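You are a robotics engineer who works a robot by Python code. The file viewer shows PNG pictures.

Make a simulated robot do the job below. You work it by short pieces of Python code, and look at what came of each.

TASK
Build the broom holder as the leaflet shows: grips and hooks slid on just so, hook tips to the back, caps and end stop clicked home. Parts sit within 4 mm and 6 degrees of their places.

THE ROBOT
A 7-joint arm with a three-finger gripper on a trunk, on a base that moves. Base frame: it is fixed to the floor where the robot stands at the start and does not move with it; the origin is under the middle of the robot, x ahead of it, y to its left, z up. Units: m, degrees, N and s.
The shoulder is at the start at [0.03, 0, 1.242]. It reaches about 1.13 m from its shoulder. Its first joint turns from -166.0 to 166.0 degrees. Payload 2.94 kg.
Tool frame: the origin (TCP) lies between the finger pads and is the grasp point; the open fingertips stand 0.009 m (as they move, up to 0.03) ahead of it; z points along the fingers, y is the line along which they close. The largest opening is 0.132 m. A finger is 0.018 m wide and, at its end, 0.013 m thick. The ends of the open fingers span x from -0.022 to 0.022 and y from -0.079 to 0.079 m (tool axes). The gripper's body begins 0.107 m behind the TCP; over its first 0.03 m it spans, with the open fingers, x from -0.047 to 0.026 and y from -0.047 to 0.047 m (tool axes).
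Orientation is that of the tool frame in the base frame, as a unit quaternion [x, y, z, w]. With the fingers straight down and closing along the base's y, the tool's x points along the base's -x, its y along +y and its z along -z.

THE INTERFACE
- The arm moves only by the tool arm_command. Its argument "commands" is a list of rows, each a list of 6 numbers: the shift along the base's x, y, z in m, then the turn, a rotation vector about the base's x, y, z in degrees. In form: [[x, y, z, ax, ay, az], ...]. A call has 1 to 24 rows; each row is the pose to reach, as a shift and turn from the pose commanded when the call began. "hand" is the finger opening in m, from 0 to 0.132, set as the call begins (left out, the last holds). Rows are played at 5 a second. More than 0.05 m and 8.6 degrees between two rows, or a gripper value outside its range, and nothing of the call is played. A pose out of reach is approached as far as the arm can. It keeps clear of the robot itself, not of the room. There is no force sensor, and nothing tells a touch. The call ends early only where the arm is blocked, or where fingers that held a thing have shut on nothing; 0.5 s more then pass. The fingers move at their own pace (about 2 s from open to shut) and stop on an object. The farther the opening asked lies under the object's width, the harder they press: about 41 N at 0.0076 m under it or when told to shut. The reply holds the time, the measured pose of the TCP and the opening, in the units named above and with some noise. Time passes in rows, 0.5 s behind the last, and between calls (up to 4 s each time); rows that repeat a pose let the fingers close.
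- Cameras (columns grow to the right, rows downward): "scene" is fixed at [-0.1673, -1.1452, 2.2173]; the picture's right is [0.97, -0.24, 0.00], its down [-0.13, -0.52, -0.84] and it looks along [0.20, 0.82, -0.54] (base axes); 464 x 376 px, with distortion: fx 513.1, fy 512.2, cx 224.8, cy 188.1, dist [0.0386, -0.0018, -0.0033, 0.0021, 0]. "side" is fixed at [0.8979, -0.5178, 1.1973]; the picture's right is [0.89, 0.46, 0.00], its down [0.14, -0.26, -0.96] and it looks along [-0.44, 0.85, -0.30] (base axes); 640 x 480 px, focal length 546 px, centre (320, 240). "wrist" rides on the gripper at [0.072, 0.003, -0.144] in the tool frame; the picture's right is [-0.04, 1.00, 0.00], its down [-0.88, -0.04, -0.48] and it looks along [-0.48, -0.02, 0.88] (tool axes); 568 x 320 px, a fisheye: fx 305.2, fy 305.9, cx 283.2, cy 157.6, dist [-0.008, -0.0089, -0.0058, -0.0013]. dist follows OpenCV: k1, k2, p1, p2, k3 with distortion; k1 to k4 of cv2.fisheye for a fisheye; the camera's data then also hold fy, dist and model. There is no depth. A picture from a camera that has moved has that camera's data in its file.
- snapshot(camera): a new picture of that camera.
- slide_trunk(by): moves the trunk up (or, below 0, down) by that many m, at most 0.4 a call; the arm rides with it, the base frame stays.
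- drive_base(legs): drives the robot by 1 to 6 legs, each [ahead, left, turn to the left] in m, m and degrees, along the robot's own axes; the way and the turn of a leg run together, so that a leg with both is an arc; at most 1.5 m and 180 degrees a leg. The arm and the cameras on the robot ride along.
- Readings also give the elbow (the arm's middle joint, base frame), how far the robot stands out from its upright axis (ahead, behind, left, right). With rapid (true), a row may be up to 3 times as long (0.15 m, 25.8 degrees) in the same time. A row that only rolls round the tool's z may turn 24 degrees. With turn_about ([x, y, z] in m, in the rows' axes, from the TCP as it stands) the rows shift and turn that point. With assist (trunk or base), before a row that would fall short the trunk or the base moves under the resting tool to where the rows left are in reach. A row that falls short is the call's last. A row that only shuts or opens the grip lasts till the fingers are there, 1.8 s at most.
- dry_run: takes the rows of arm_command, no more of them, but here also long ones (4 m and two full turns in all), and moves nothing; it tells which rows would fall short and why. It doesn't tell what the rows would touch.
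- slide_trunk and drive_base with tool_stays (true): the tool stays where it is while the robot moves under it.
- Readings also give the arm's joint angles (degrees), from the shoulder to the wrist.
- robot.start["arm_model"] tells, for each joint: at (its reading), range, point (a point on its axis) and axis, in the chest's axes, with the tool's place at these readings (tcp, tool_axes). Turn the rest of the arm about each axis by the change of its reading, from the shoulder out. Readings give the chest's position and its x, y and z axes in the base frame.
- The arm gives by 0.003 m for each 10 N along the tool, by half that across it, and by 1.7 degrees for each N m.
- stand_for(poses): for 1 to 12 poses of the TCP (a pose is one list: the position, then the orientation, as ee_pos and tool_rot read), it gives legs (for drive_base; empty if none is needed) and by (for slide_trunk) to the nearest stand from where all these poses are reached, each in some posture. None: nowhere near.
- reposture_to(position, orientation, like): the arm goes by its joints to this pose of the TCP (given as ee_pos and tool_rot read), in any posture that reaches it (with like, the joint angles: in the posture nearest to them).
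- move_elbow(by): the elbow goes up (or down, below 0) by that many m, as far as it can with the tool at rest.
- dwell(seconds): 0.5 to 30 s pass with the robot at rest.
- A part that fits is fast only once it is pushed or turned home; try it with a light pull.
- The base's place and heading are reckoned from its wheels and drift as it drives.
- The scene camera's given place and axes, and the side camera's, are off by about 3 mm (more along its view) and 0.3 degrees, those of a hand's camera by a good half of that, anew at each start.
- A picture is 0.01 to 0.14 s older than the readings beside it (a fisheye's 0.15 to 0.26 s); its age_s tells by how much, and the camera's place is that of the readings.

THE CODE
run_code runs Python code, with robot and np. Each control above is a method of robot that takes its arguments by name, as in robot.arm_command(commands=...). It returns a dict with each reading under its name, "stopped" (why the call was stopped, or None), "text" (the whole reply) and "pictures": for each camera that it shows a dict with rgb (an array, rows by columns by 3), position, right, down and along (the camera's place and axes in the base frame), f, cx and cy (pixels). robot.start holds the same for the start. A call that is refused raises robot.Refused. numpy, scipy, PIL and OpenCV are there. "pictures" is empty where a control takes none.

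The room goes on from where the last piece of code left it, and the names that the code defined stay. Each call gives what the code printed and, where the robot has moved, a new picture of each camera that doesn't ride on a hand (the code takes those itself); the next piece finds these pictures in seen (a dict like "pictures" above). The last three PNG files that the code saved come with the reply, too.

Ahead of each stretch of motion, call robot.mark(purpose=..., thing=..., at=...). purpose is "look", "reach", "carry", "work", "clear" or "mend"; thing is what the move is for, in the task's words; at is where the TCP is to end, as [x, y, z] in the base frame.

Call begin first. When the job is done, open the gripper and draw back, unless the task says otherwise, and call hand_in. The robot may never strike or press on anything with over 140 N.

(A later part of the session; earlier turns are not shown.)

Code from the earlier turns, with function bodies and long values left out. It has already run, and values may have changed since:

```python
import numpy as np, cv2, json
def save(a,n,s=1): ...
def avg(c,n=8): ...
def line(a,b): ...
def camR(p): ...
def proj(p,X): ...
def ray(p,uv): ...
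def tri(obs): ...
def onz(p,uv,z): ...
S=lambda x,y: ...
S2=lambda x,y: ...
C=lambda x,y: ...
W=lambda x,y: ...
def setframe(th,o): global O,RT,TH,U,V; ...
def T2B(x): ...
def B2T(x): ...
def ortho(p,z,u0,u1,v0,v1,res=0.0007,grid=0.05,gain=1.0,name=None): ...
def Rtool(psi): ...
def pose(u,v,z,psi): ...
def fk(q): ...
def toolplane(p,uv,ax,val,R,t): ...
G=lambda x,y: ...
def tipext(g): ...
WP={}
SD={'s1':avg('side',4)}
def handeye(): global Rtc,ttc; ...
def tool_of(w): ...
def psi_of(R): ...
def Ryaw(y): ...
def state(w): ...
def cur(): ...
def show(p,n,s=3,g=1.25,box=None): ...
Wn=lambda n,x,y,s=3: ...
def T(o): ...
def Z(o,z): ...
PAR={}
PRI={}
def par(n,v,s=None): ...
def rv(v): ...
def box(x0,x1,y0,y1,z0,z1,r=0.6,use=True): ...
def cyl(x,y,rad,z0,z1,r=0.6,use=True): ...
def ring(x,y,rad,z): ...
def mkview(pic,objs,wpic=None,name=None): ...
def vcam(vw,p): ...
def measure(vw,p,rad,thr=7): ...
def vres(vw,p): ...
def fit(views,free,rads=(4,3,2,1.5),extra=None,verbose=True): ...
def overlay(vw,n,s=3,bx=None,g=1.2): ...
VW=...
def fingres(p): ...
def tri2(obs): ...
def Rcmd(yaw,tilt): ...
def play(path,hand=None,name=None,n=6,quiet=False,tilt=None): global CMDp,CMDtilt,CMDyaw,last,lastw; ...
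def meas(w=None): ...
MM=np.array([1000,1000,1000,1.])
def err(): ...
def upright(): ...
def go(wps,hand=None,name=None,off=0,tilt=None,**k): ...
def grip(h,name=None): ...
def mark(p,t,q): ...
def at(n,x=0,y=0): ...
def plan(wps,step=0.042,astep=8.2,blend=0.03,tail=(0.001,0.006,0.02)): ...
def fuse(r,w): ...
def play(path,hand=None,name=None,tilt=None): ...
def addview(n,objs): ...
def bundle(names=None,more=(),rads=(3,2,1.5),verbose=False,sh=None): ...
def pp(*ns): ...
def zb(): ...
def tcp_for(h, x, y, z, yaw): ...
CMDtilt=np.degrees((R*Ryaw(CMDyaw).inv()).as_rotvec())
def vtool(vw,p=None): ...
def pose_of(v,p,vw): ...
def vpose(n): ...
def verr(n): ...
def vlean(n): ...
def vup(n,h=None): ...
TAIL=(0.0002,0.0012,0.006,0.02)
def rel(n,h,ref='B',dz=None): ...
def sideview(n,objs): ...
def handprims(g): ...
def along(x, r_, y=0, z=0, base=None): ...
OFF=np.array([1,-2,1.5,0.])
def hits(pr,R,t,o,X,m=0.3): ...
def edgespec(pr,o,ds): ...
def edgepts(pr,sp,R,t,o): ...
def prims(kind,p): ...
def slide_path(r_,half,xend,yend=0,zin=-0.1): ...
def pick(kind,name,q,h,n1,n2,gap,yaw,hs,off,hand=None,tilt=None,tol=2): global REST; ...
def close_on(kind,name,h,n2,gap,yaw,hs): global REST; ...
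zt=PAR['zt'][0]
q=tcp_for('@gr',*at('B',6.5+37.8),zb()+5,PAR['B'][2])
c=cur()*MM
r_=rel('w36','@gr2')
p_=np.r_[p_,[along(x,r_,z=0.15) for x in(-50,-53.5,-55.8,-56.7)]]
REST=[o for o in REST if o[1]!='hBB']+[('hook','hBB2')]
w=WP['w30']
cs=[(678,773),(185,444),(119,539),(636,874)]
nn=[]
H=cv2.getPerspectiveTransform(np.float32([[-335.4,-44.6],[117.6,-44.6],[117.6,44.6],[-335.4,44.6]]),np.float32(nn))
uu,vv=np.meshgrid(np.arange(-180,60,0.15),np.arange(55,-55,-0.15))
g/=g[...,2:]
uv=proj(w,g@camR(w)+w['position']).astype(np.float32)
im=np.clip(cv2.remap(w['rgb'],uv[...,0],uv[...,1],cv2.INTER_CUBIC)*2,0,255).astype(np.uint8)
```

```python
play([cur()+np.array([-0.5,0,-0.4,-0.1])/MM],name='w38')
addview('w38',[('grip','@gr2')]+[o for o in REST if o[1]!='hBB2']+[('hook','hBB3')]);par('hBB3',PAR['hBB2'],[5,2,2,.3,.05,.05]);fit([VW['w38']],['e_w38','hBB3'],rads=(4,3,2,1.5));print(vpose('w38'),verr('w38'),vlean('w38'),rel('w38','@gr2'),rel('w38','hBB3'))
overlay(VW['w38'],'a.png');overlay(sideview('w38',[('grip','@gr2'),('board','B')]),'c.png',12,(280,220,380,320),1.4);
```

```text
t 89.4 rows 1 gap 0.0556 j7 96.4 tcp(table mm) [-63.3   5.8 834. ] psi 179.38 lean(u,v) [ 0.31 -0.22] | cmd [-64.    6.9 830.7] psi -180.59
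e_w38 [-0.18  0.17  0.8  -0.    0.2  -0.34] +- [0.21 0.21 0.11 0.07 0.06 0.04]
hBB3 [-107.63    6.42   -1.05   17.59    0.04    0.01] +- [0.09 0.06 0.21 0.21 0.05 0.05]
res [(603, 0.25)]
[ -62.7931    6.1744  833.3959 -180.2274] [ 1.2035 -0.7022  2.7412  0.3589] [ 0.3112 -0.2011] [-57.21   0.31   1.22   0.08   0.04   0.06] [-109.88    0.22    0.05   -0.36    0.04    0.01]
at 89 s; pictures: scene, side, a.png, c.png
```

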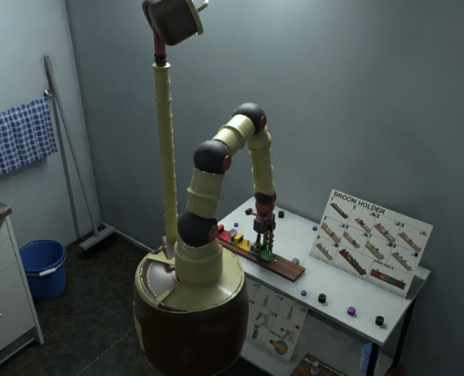

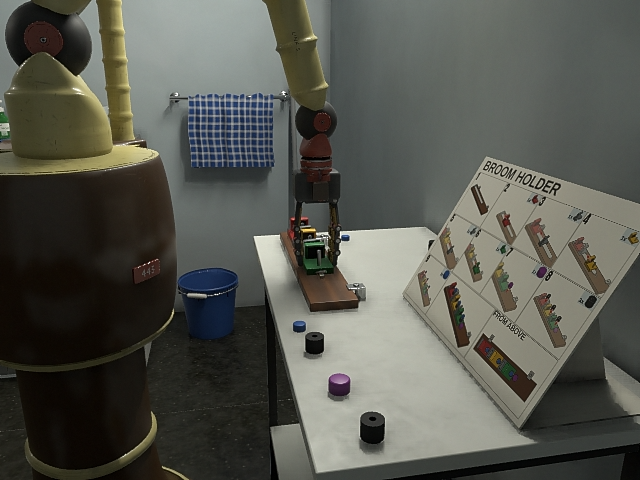

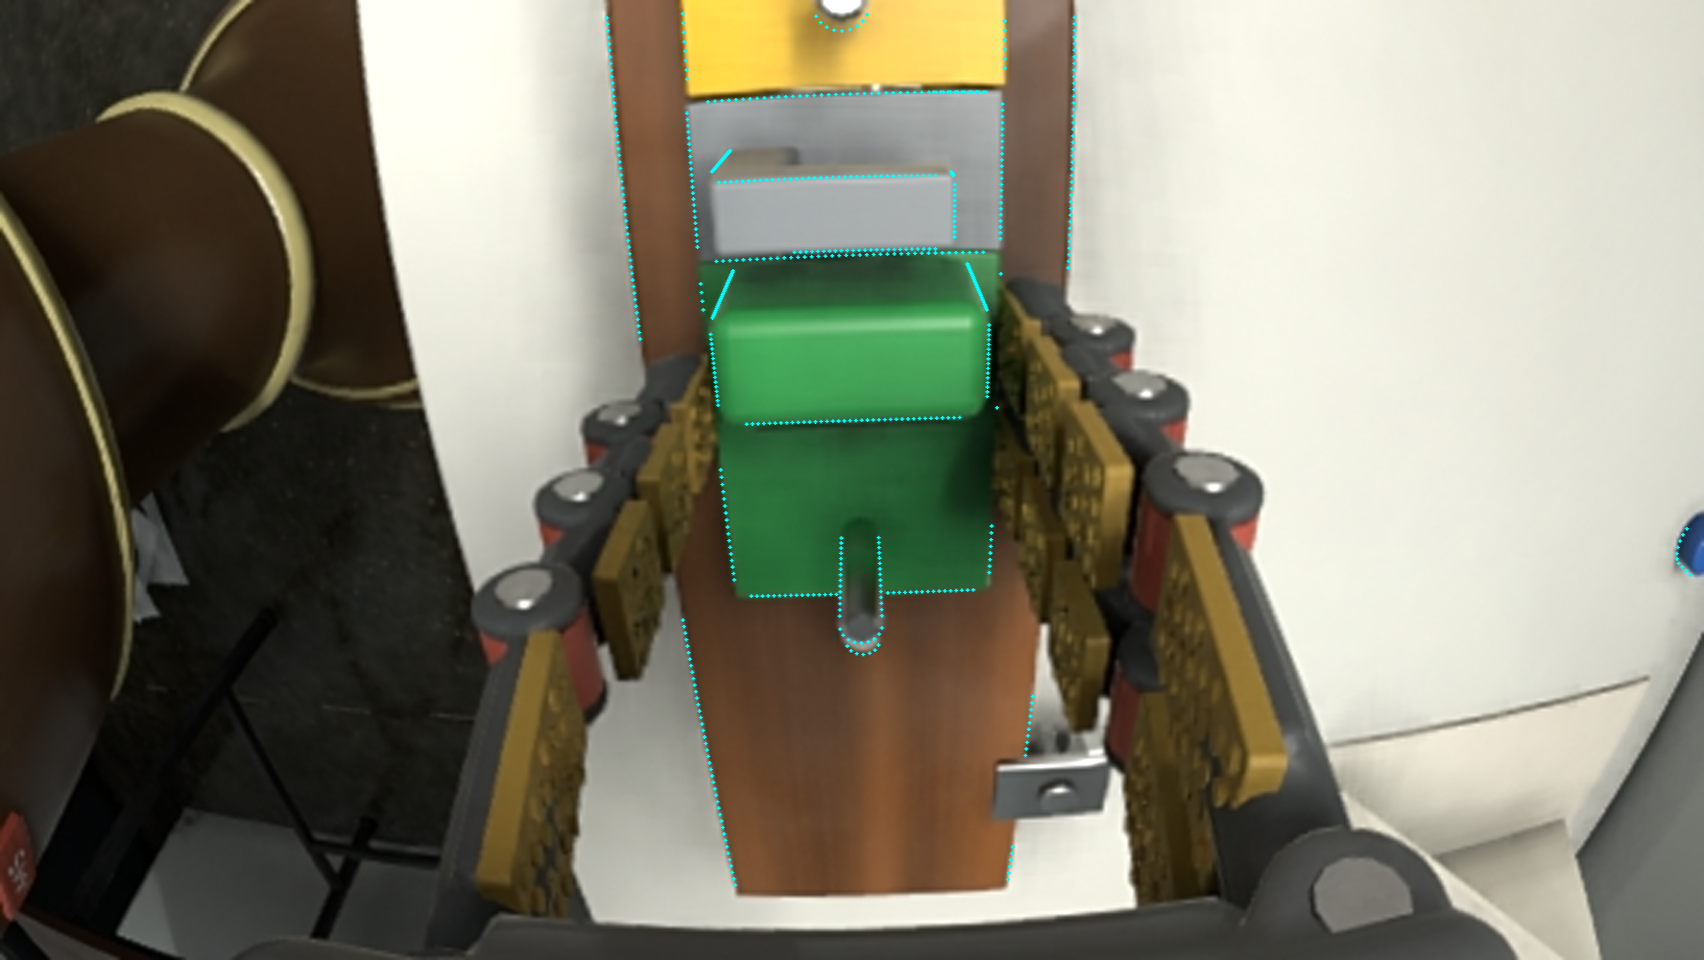

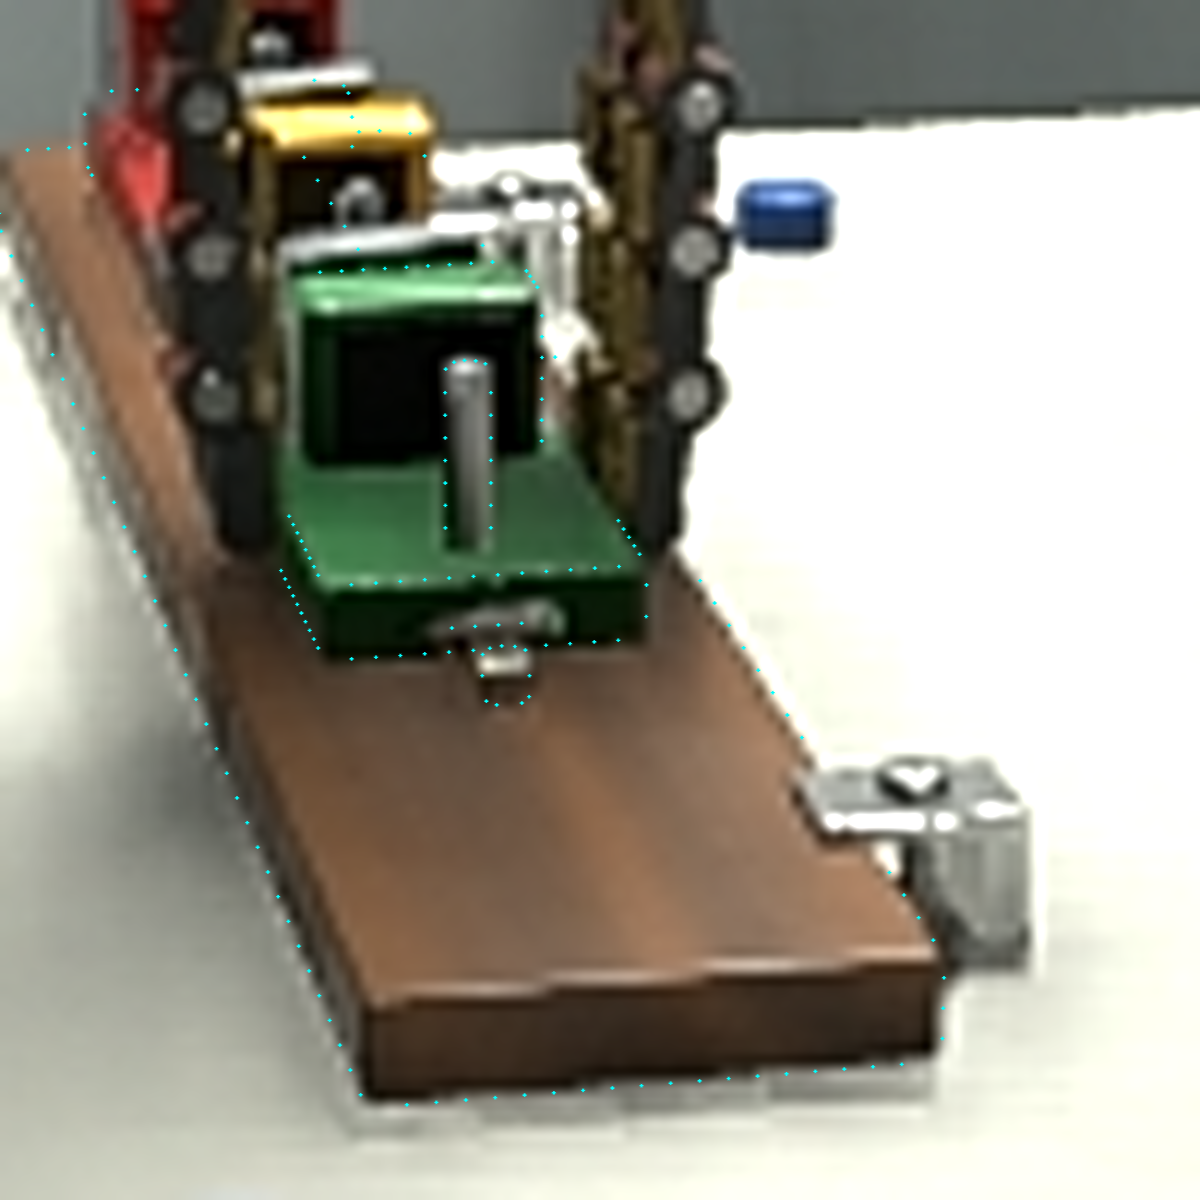

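```python
r_=rel('w38','@gr2')
c=cur()*MM
mark('clear','green grip',c+[10,0,55,0])
grip(0.074,'w39')
def onboard(n,x,y,dz=0,s=[3,2,2,.3,.05,.05]): par(n,[*at('B',x,y),PAR['B'][2],PAR['board'][3]+dz,0,0],s)
onboard('grB',r_[0],r_[1],s=[3,2,2,1,.3,.3]); onboard('yelB2',-163.5,0.7); onboard('hAB2',-216,-0.4); onboard('redB2',-268.8,0.6)
ren={'yelB':'yelB2','hAB':'hAB2','redB':'redB2','hBB2':'hBB3'}
REST=[(o[0],ren.get(o[1],o[1])) for o in REST]; VW['w38']['objs']=[('grip','@gr2')]+REST; REST=REST+[('grip','grB')]
addview('w39',REST);fit([VW['w39']],['e_w39','grB','hBB3','yelB2'],rads=(4,3,2,1.5),verbose=False);print(verr('w39'));[print(n,rel('w39',n)) for n in('grB','hBB3','yelB2')]
overlay(VW['w39'],'b.png')
q=[*at('pu'),852,-197.7]
mark('reach','purple end stop',[q[0],q[1],818])
go([c+[12,0,45,0]+OFF,[q[0]-15,q[1],878,q[3]],q],name='w40',off=np.array([0.5,-1.5,1.3,0]),tail=TAIL,step=0.045)
addview('w40',REST);fit([VW['w40']],['e_w40','pu'],rads=(5,3,2));bundle(rads=(2,1.5));pp('pu','purp','zt');print(vpose('w40'),verr('w40'),vlean('w40'))
overlay(VW['w40'],'a.png');
```

```text
t 90.4 rows 1 gap 0.0742 j7 96.2 tcp(table mm) [-62.9   5.4 832.4] psi 179.41 lean(u,v) [ 0.25 -0.27] | cmd [-64.    6.9 830.7] psi -180.59
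[ 0.6311 -0.4868  0.6314  0.068 ]
grB [-56.69   0.25   1.2    0.11   0.04   0.  ]
hBB3 [-109.54    0.35    0.19   -0.56    0.03    0.05]
yelB2 [-162.22    0.23   -0.      0.85   -0.01    0.01]
t 94.4 rows 15 gap 0.0742 j7 63.3 tcp(table mm) [370.2 -48.6 853.3] psi 162.11 lean(u,v) [ 0.01 -0.04] | cmd [371.2 -47.2 850.7] psi -197.70
e_w40 [ 0.44  0.3   0.79 -0.04  0.03 -0.  ] +- [0.39 0.4  0.46 0.08 0.08 0.1 ]
pu [371.13 -48.77   0.  ] +- [0.23 0.2  0.01]
res [(134, 0.17)]
pu [371.39 -48.73  -0.  ]
purp [14.92 16.81]
zt [781.93]
[ 371.3788  -48.4186  852.4535 -197.8883] [ 0.1507 -1.2196  1.7535 -0.1883] [ 0.0199 -0.036 ]
at 94 s; pictures: scene, side, b.png, a.png
```

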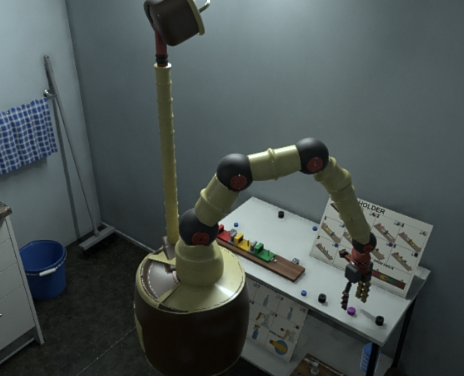

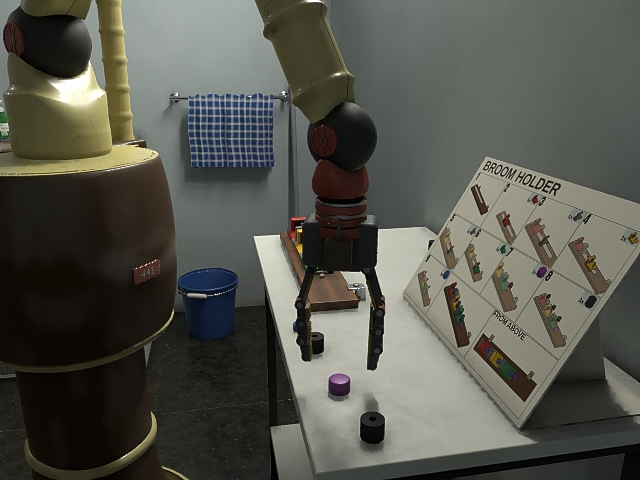

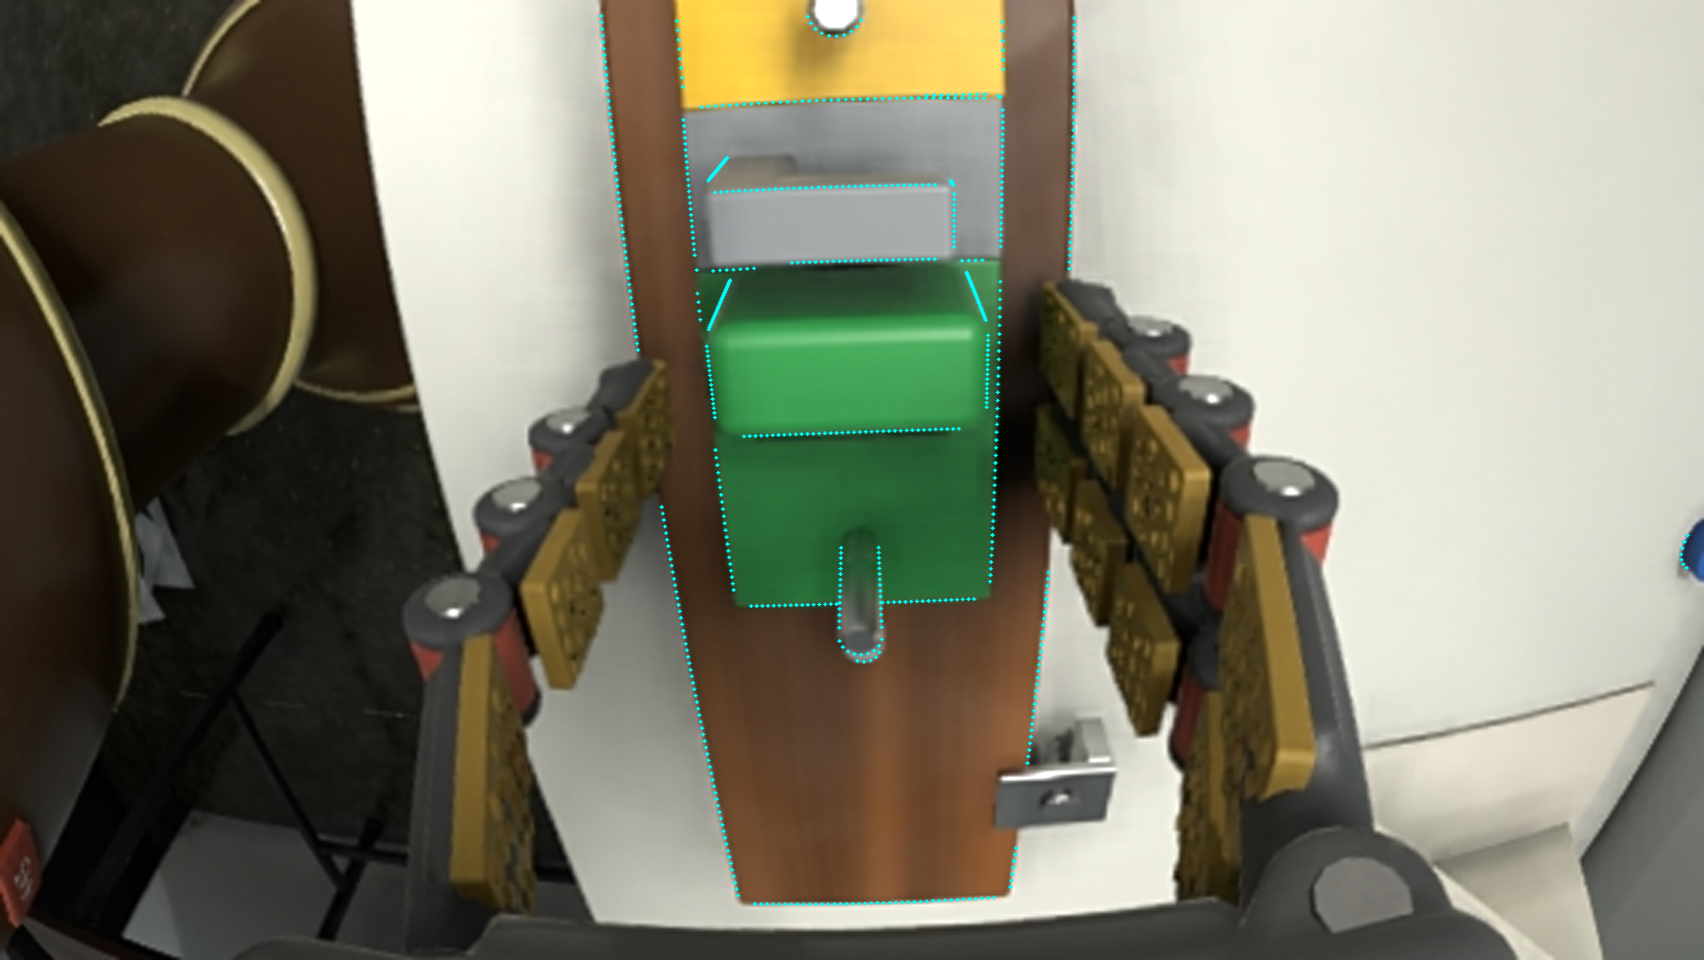

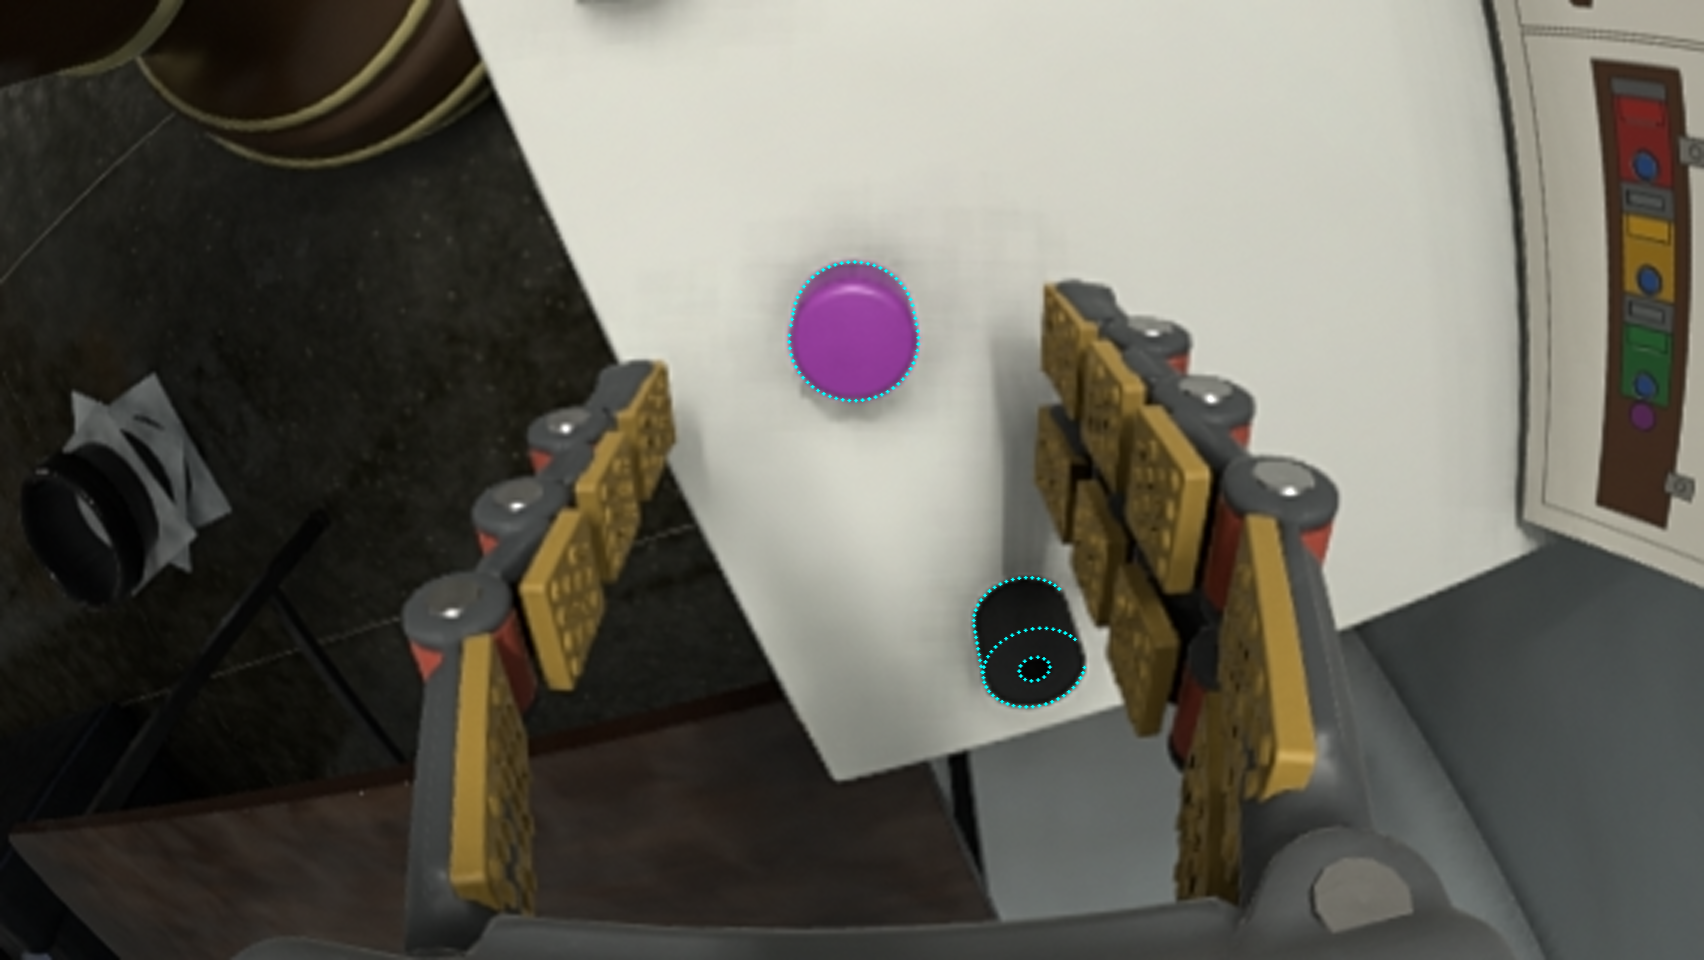

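```python
zt=PAR['zt'][0]
q=np.array([*at('pu'),zt+3.5+tipext(0.029)*1000,-197.7])
pick('purp','pu',q,'@pu','w41','w42',0.0255,0,[1.5,1,.01,.4,.2,.2],np.array([0.2,-1.3,1.3,-0.1]),hand=0.044,tol=1.5)
overlay(VW['w42'],'a.png',8,(210,70,360,190),1.4);show(SD['w42'],'b.png',10,1.4,box=(295,330,385,420))
```

```text
t 96.3 rows 4 gap 0.0442 j7 63.3 tcp(table mm) [371.6 -48.7 814.5] psi 162.15 lean(u,v) [-0.01 -0.08] | cmd [371.2 -47.4 813.4] psi -197.60
at grasp, off by [-0.8315 -0.2079 -0.1402 -0.1465] lean [-0.0272 -0.0924]
t 97.3 rows 1 gap 0.0291 j7 62.9 tcp(table mm) [371.7 -49.  814.9] psi 162.57 lean(u,v) [-0.02 -0.15] | cmd [371.2 -47.4 813.4] psi -197.60
e_w42 [-0. -0. -0.  0. -0. -0.] +- [0.7 0.7 0.7 0.1 0.1 0.1]
@pu [ -0.58  -0.03   0.   -32.59  -0.16  -0.05] +- [0.15 0.11 0.01 0.33 0.2  0.2 ]
res [(49, 0.3)]
[ 371.7219  -48.9512  814.9386 -197.4281] [ 0.5312 -1.5243  1.509   0.1719] [-0.018  -0.1455] [370.81 -49.51   0.42 163.29   0.02   0.02]
at 97 s; pictures: scene, side, a.png, b.png
```

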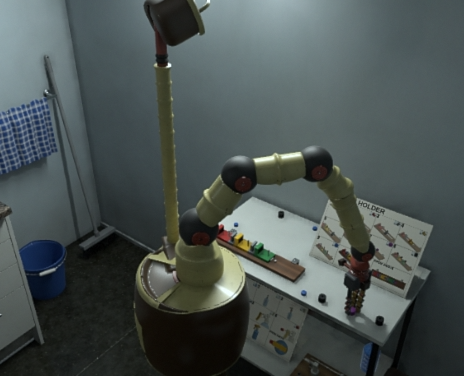

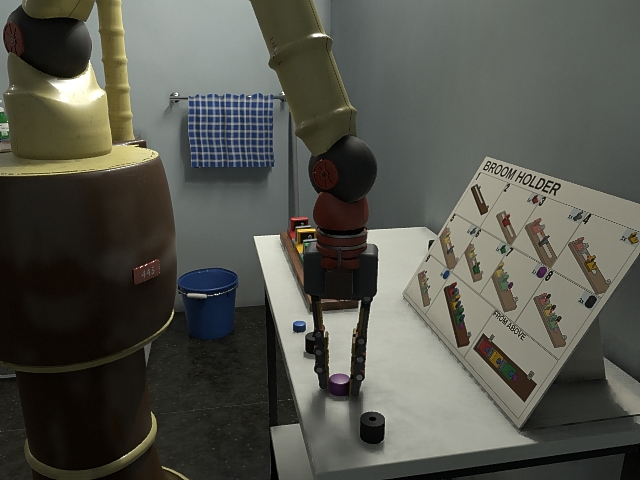

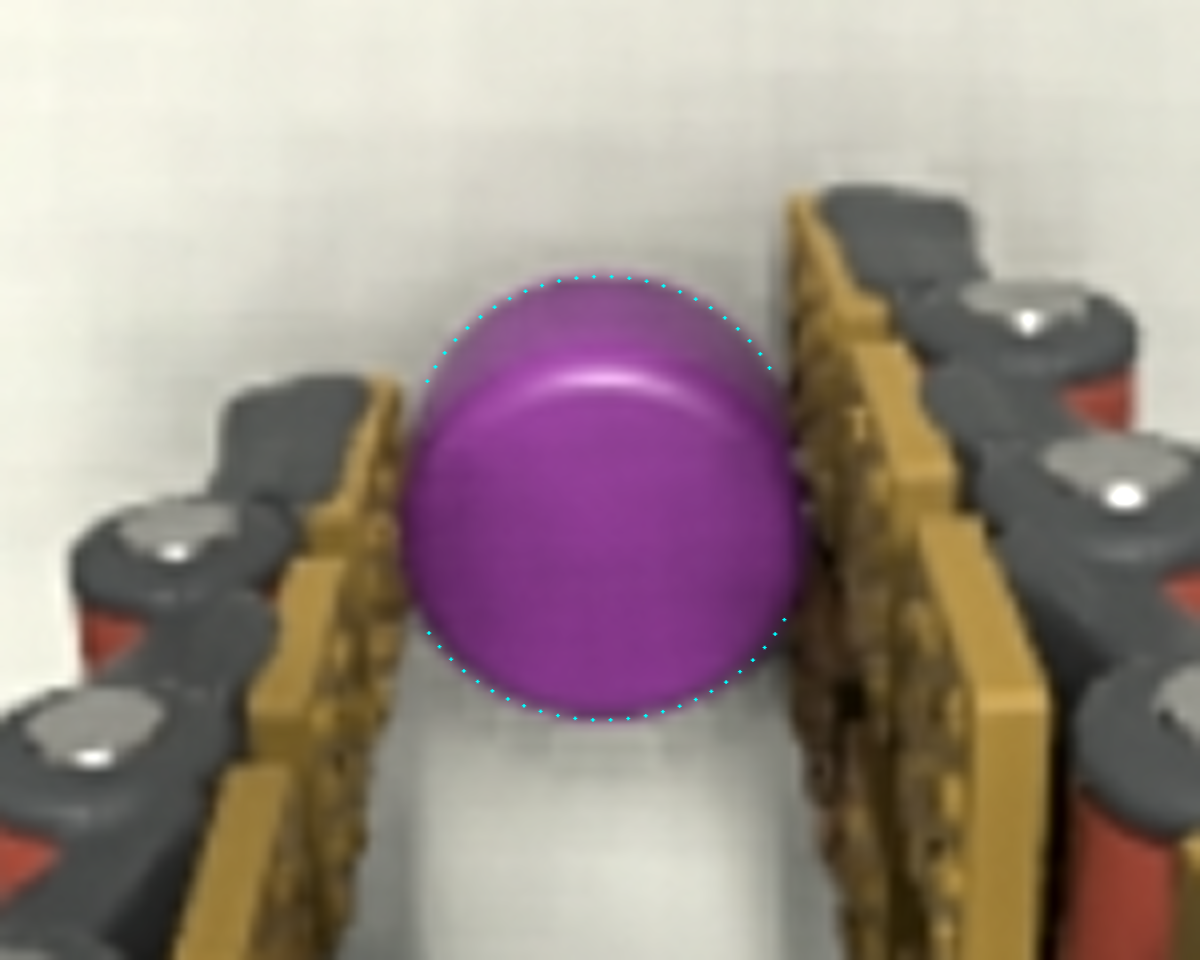

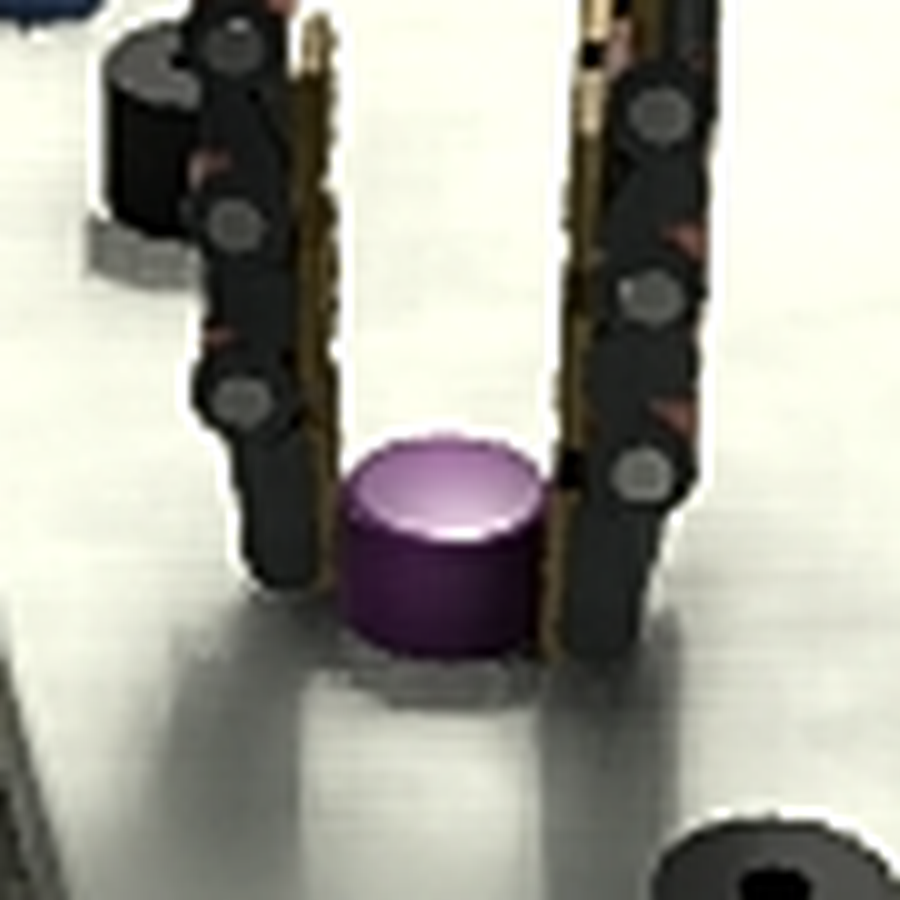

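```python
q=tcp_for('@pu',*at('B',0),zb()+15,-197.7);print(q)
mark('carry','purple end stop',q-[0,0,15,0])
c=cur()*MM
go([[c[0]+.5,c[1]-1.3,866,c[3]],[q[0]+4,q[1],872,q[3]],q],name='w43',off=np.array([1.0,-1.1,1.3,0.1]),tail=TAIL,step=0.038,blend=0.02)
par('@pu2',PAR['@pu'],[2,2,.01,.3,.2,.2])
addview('w43',[('purp','@pu2')]+REST);fit([VW['w43']],['e_w43','@pu2','grB'],rads=(3,2,1.5));print(vpose('w43'),verr('w43'),vlean('w43'),rel('w43','@pu2'),rel('w43','grB'))
overlay(VW['w43'],'a.png');overlay(sideview('w43',[('purp','@pu2'),('board','B'),('grip','grB')]),'c.png',16,(290,230,360,300),1.4);
```

```text
[   1.552     5.0945  846.8887 -197.7   ]
t 101.5 rows 16 gap 0.0291 j7 104.5 tcp(table mm) [  2.2   5.2 846.1] psi 162.11 lean(u,v) [ 0.01 -0.06] | cmd [  0.6   6.2 845.6] psi -197.80
e_w43 [ 0.35 -0.52  0.09 -0.12  0.04 -0.03] +- [0.32 0.38 0.22 0.06 0.08 0.05]
@pu2 [ -0.47  -0.13   0.   -32.53  -0.16  -0.06] +- [0.17 0.13 0.01 0.28 0.2  0.2 ]
grB [-53.49   5.63  -0.63  17.15   0.01  -0.01] +- [0.28 0.09 0.12 0.28 0.16 0.2 ]
res [(388, 0.12)]
[   2.2799    5.6795  845.9529 -197.8416] [ 1.7279 -0.515   0.3642 -0.0416] [ 0.1306 -0.0816] [  0.72   0.68  14.13 162.87   0.09  -0.13] [-55.61  -0.01  -0.22   0.08   0.01  -0.01]
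at 101 s; pictures: scene, side, a.png, c.png
```

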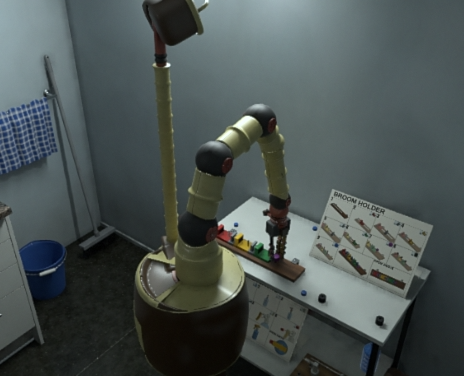

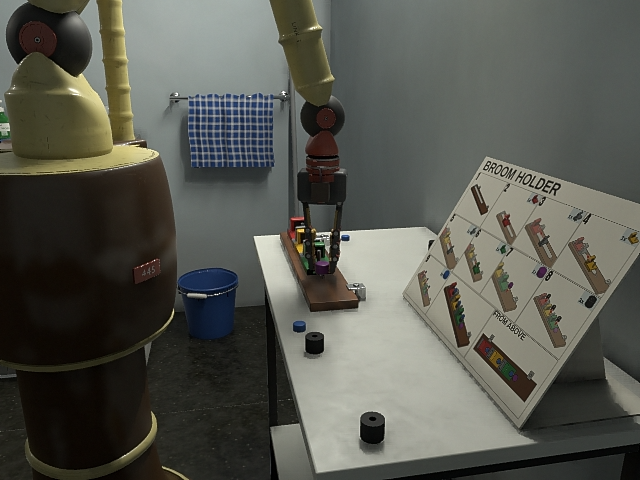

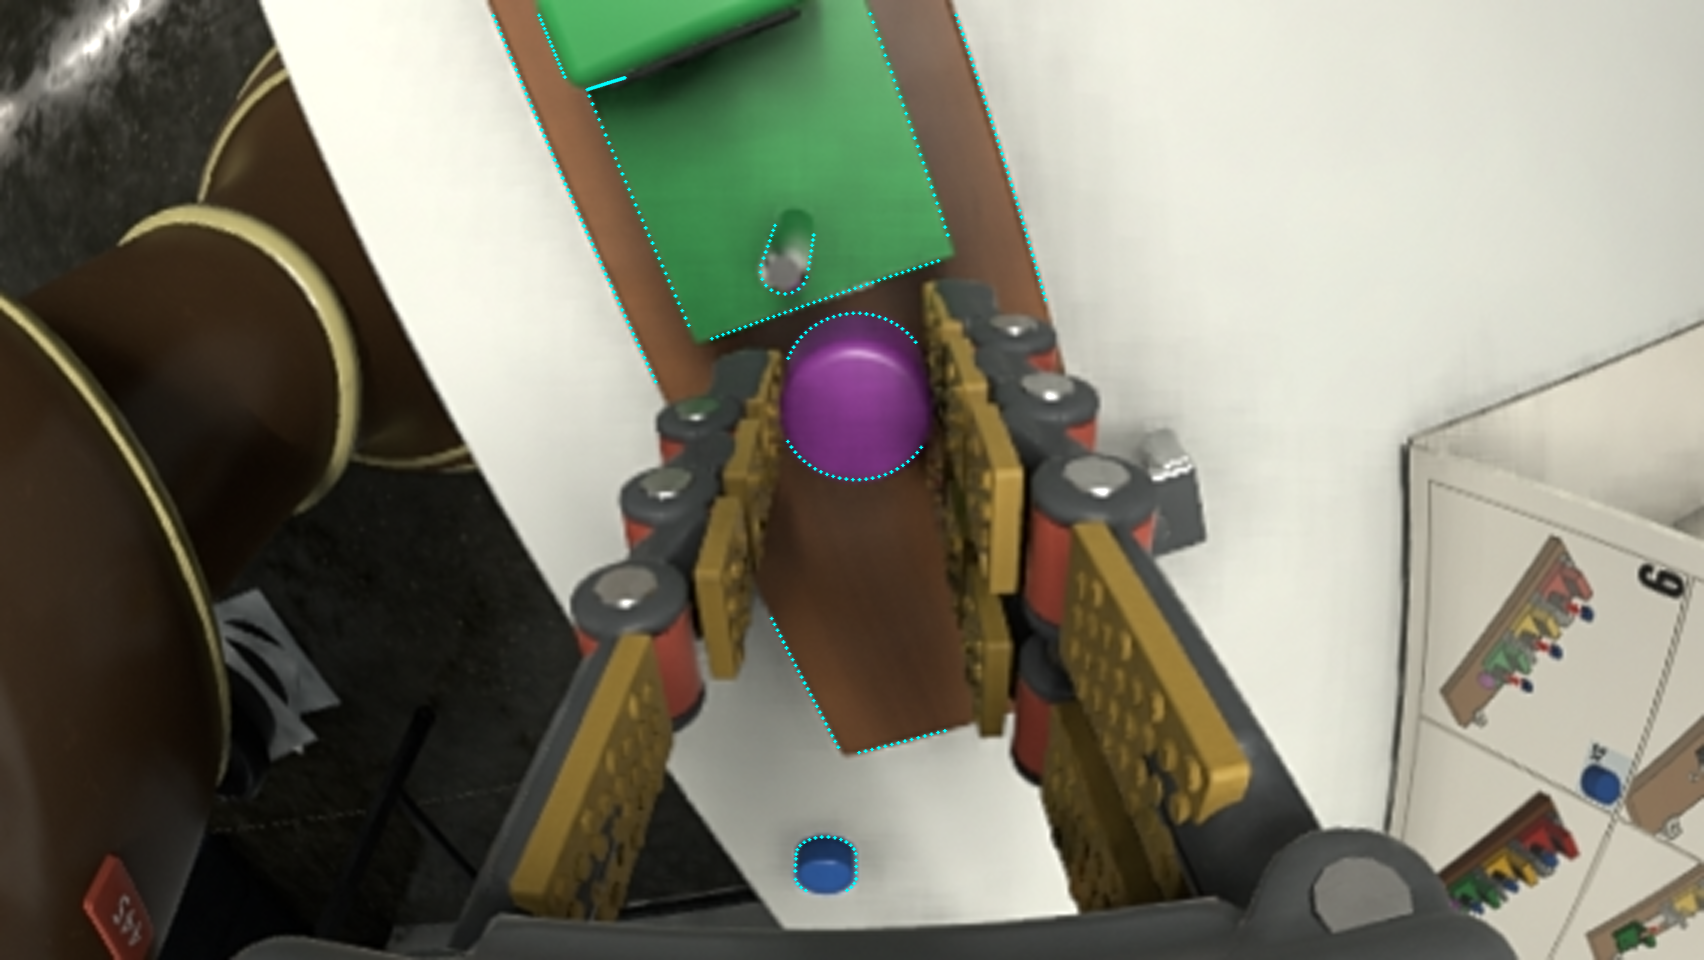

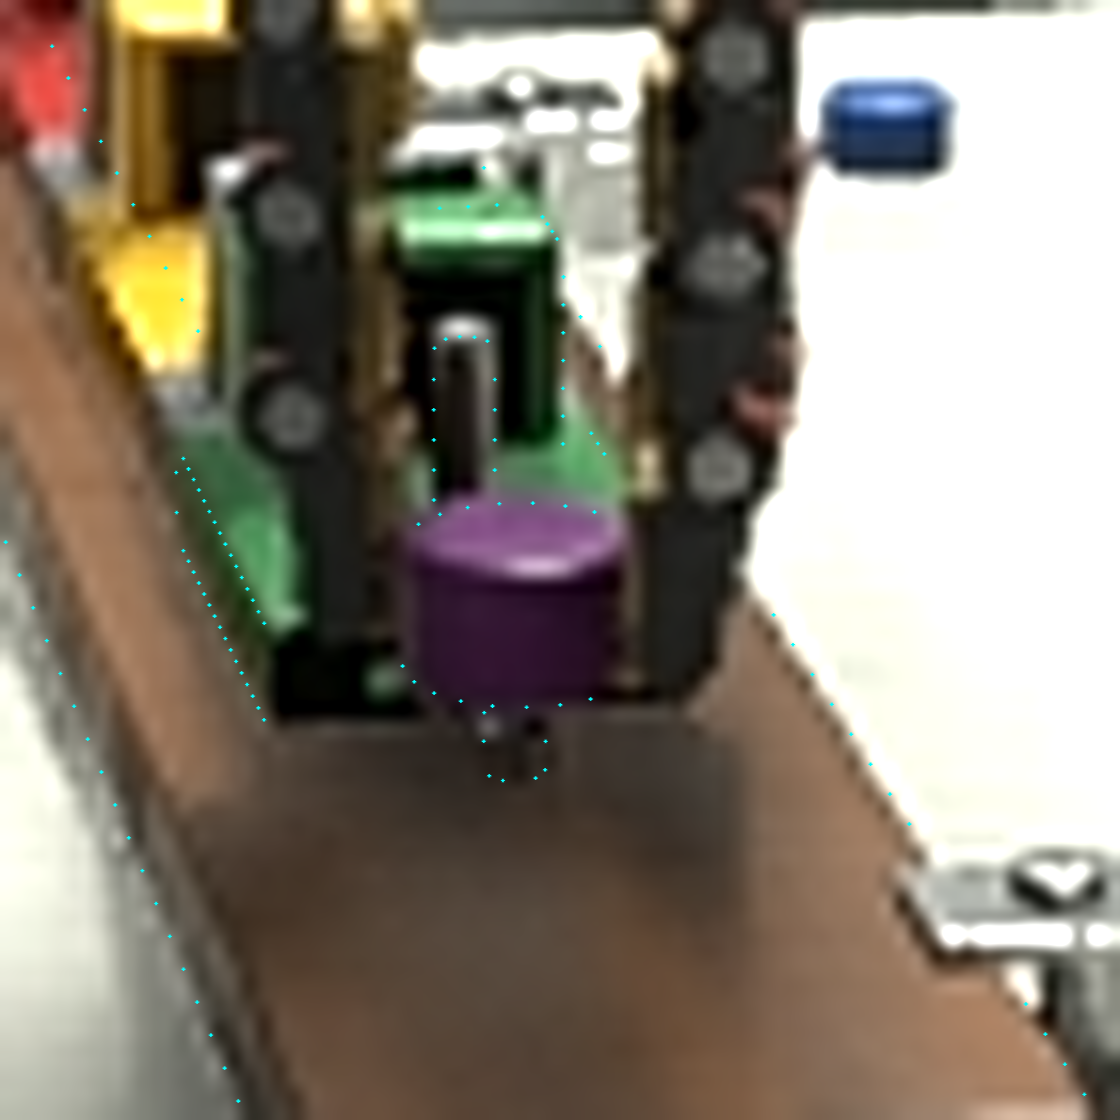

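```python
PRI['grB'][1][3:]=[.3,.1,.1]; PRI['grB'][0][3]=PAR['board'][3]+0.2
bundle(rads=(2,1.5));pp('he','stud','board','pin');r_=rel('w43','@pu2');print(r_,rel('w43','grB'),verr('w43'))
def to(r_,x,y,z):
    d=rv([0,0,PAR['B'][2]])@(np.array([x,y,z])-r_[:3]); return (cur()*MM+np.r_[d,0])/MM
play([to(r_,0,0,z) for z in(12,10,8,6,4.5,4.2)],name='w44')
par('@pu3',PAR['@pu2'],[2,2,.01,1,.5,.5])
addview('w44',[('purp','@pu3')]+REST);fit([VW['w44']],['e_w44','@pu3'],rads=(3,2,1.5));print(vpose('w44'),verr('w44'),vlean('w44'),rel('w44','@pu3'),rel('w44','@pu2'))
overlay(VW['w44'],'a.png');overlay(sideview('w44',[('purp','@pu2'),('board','B'),('grip','grB')]),'c.png',16,(290,230,360,300),1.4);
```

```text
he [-0.48 -0.42 -0.01 -0.03 -0.   -0.05]
stud [3.87 8.1 ]
board [-335.24  117.67   44.6    17.45]
pin [22.    3.89 45.69]
[  0.4    0.74  14.18 162.87   0.09  -0.13] [-55.95   0.14   0.31   0.11   0.04  -0.08] [ 1.5833 -0.5135  0.5046 -0.0395]
t 102.9 rows 6 gap 0.0291 j7 104.8 tcp(table mm) [  2.6   4.5 836.4] psi 162.14 lean(u,v) [ 0.09 -0.02] | cmd [  0.1   5.5 835.6] psi -197.80
e_w44 [-0.12 -0.01 -1.61 -0.05 -0.02 -0.06] +- [0.19 0.16 0.1  0.04 0.05 0.04]
@pu3 [ -0.25  -0.04   0.   -32.38  -0.21  -0.04] +- [0.39 0.17 0.01 0.73 0.49 0.5 ]
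res [(369, 0.15)]
[   1.8834    4.5697  837.9164 -197.8169] [ 1.7405 -0.8898  2.3077 -0.0169] [ 0.1198 -0.0812] [  0.02  -0.43   6.2  162.89   0.13  -0.14] [  0.16  -0.37   6.01 162.89   0.09  -0.12]
at 103 s; pictures: scene, side, a.png, c.png
```

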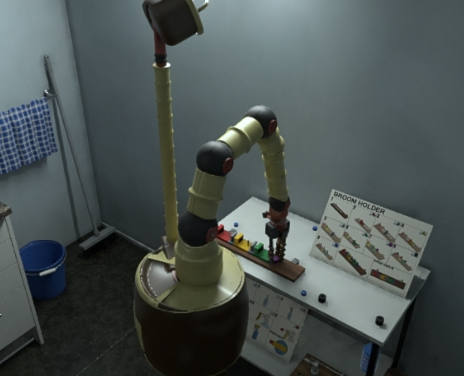

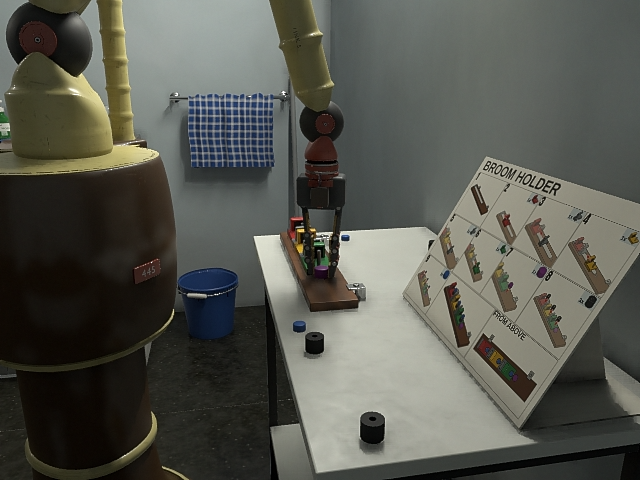

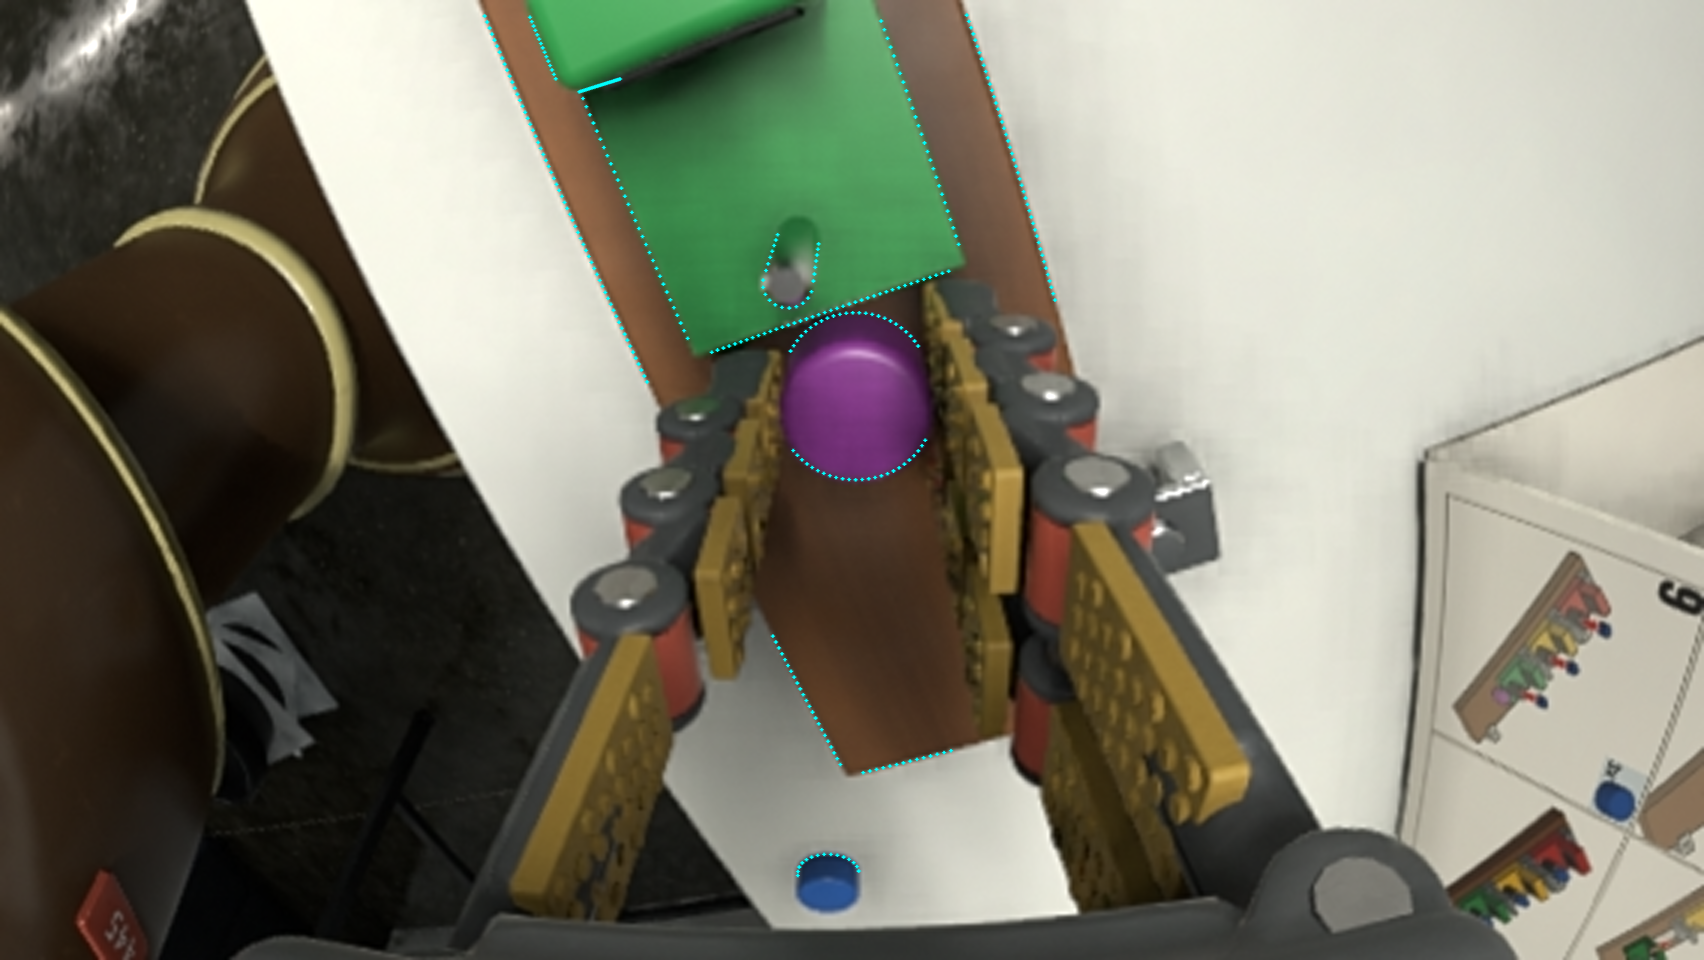

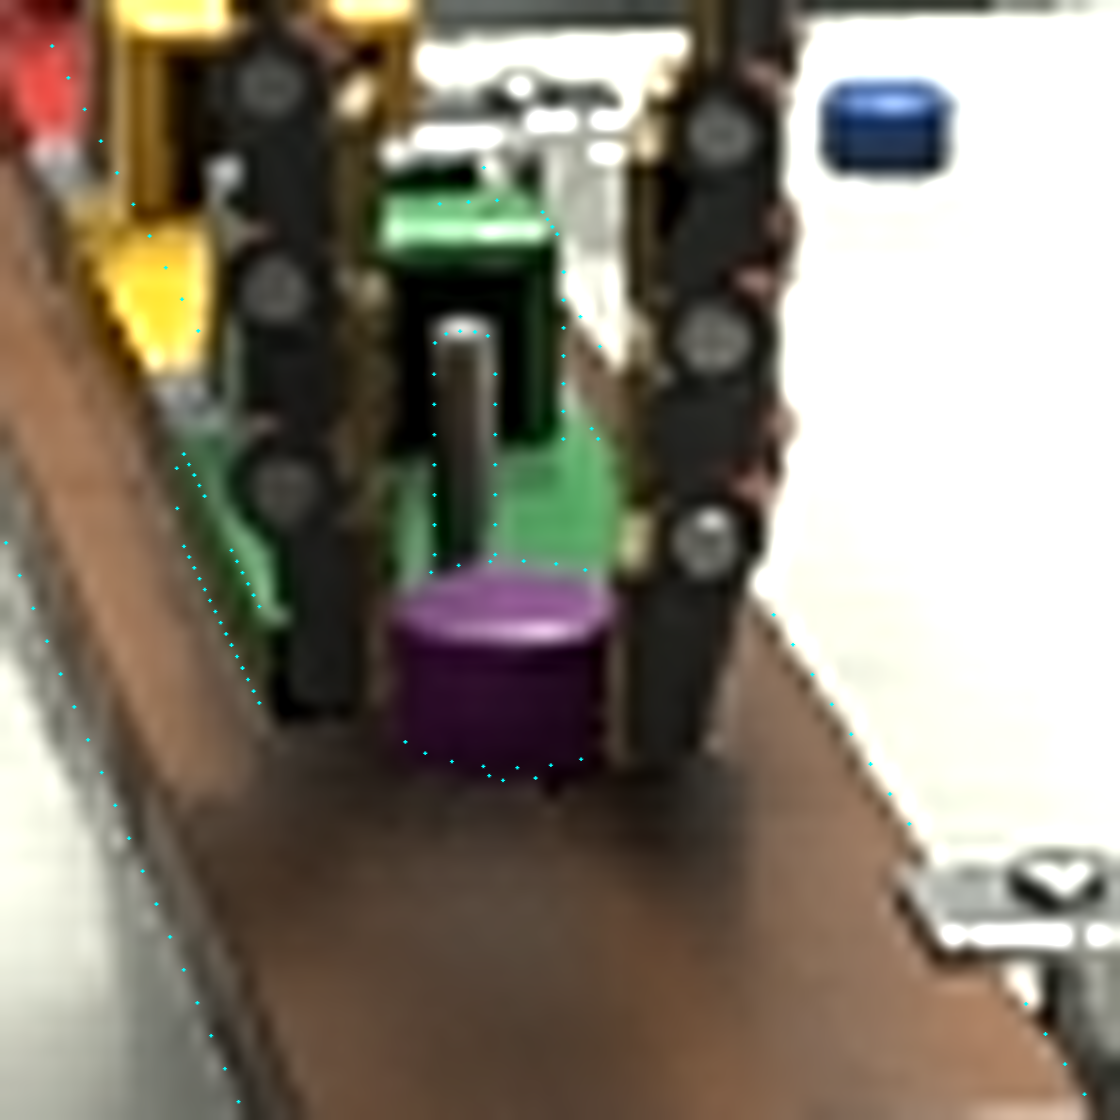

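```python
c=cur()*MM
mark('work','purple end stop',c+[1.5,-1,-3.7,0])
play([(c+[0,0.2,dz,0])/MM for dz in(-1,-2.5,-5,-7.5,-10,-11.5,-11.8)],hand=0.0215,name='w45')
par('@pu4',PAR['@pu2'],[.5,1,.01,3,.5,.5])
addview('w45',[('purp','@pu4')]+REST);fit([VW['w45']],['e_w45','@pu4'],rads=(4,3,2,1.5));print(vpose('w45'),verr('w45'),vlean('w45'),rel('w45','@pu4'),rel('w45','@pu2'))
overlay(VW['w45'],'a.png');overlay(sideview('w45',[('purp','@pu4'),('board','B'),('grip','grB')]),'c.png',16,(290,230,360,300),1.8);
```

```text
t 104.3 rows 7 gap 0.0291 j7 104.9 tcp(table mm) [  1.4   4.4 833.3] psi 162.10 lean(u,v) [ 0.12 -0.25] | cmd [  0.1   5.7 823.8] psi -197.80
e_w45 [ 0.46 -0.6   0.91 -0.03  0.09 -0.03] +- [0.18 0.15 0.1  0.04 0.05 0.04]
@pu4 [ -0.36  -0.12   0.   -32.43  -0.16  -0.03] +- [0.41 0.19 0.01 0.78 0.49 0.5 ]
res [(373, 0.17)]
[   1.5955    5.0919  832.1992 -197.8342] [ 1.4527 -0.5676  8.3905 -0.0342] [ 0.1693 -0.1972] [ -0.12   0.07   0.43 162.87  -0.03  -0.19] [ -0.1    0.09   0.29 162.87  -0.02  -0.17]
at 104 s; pictures: scene, side, a.png, c.png
```

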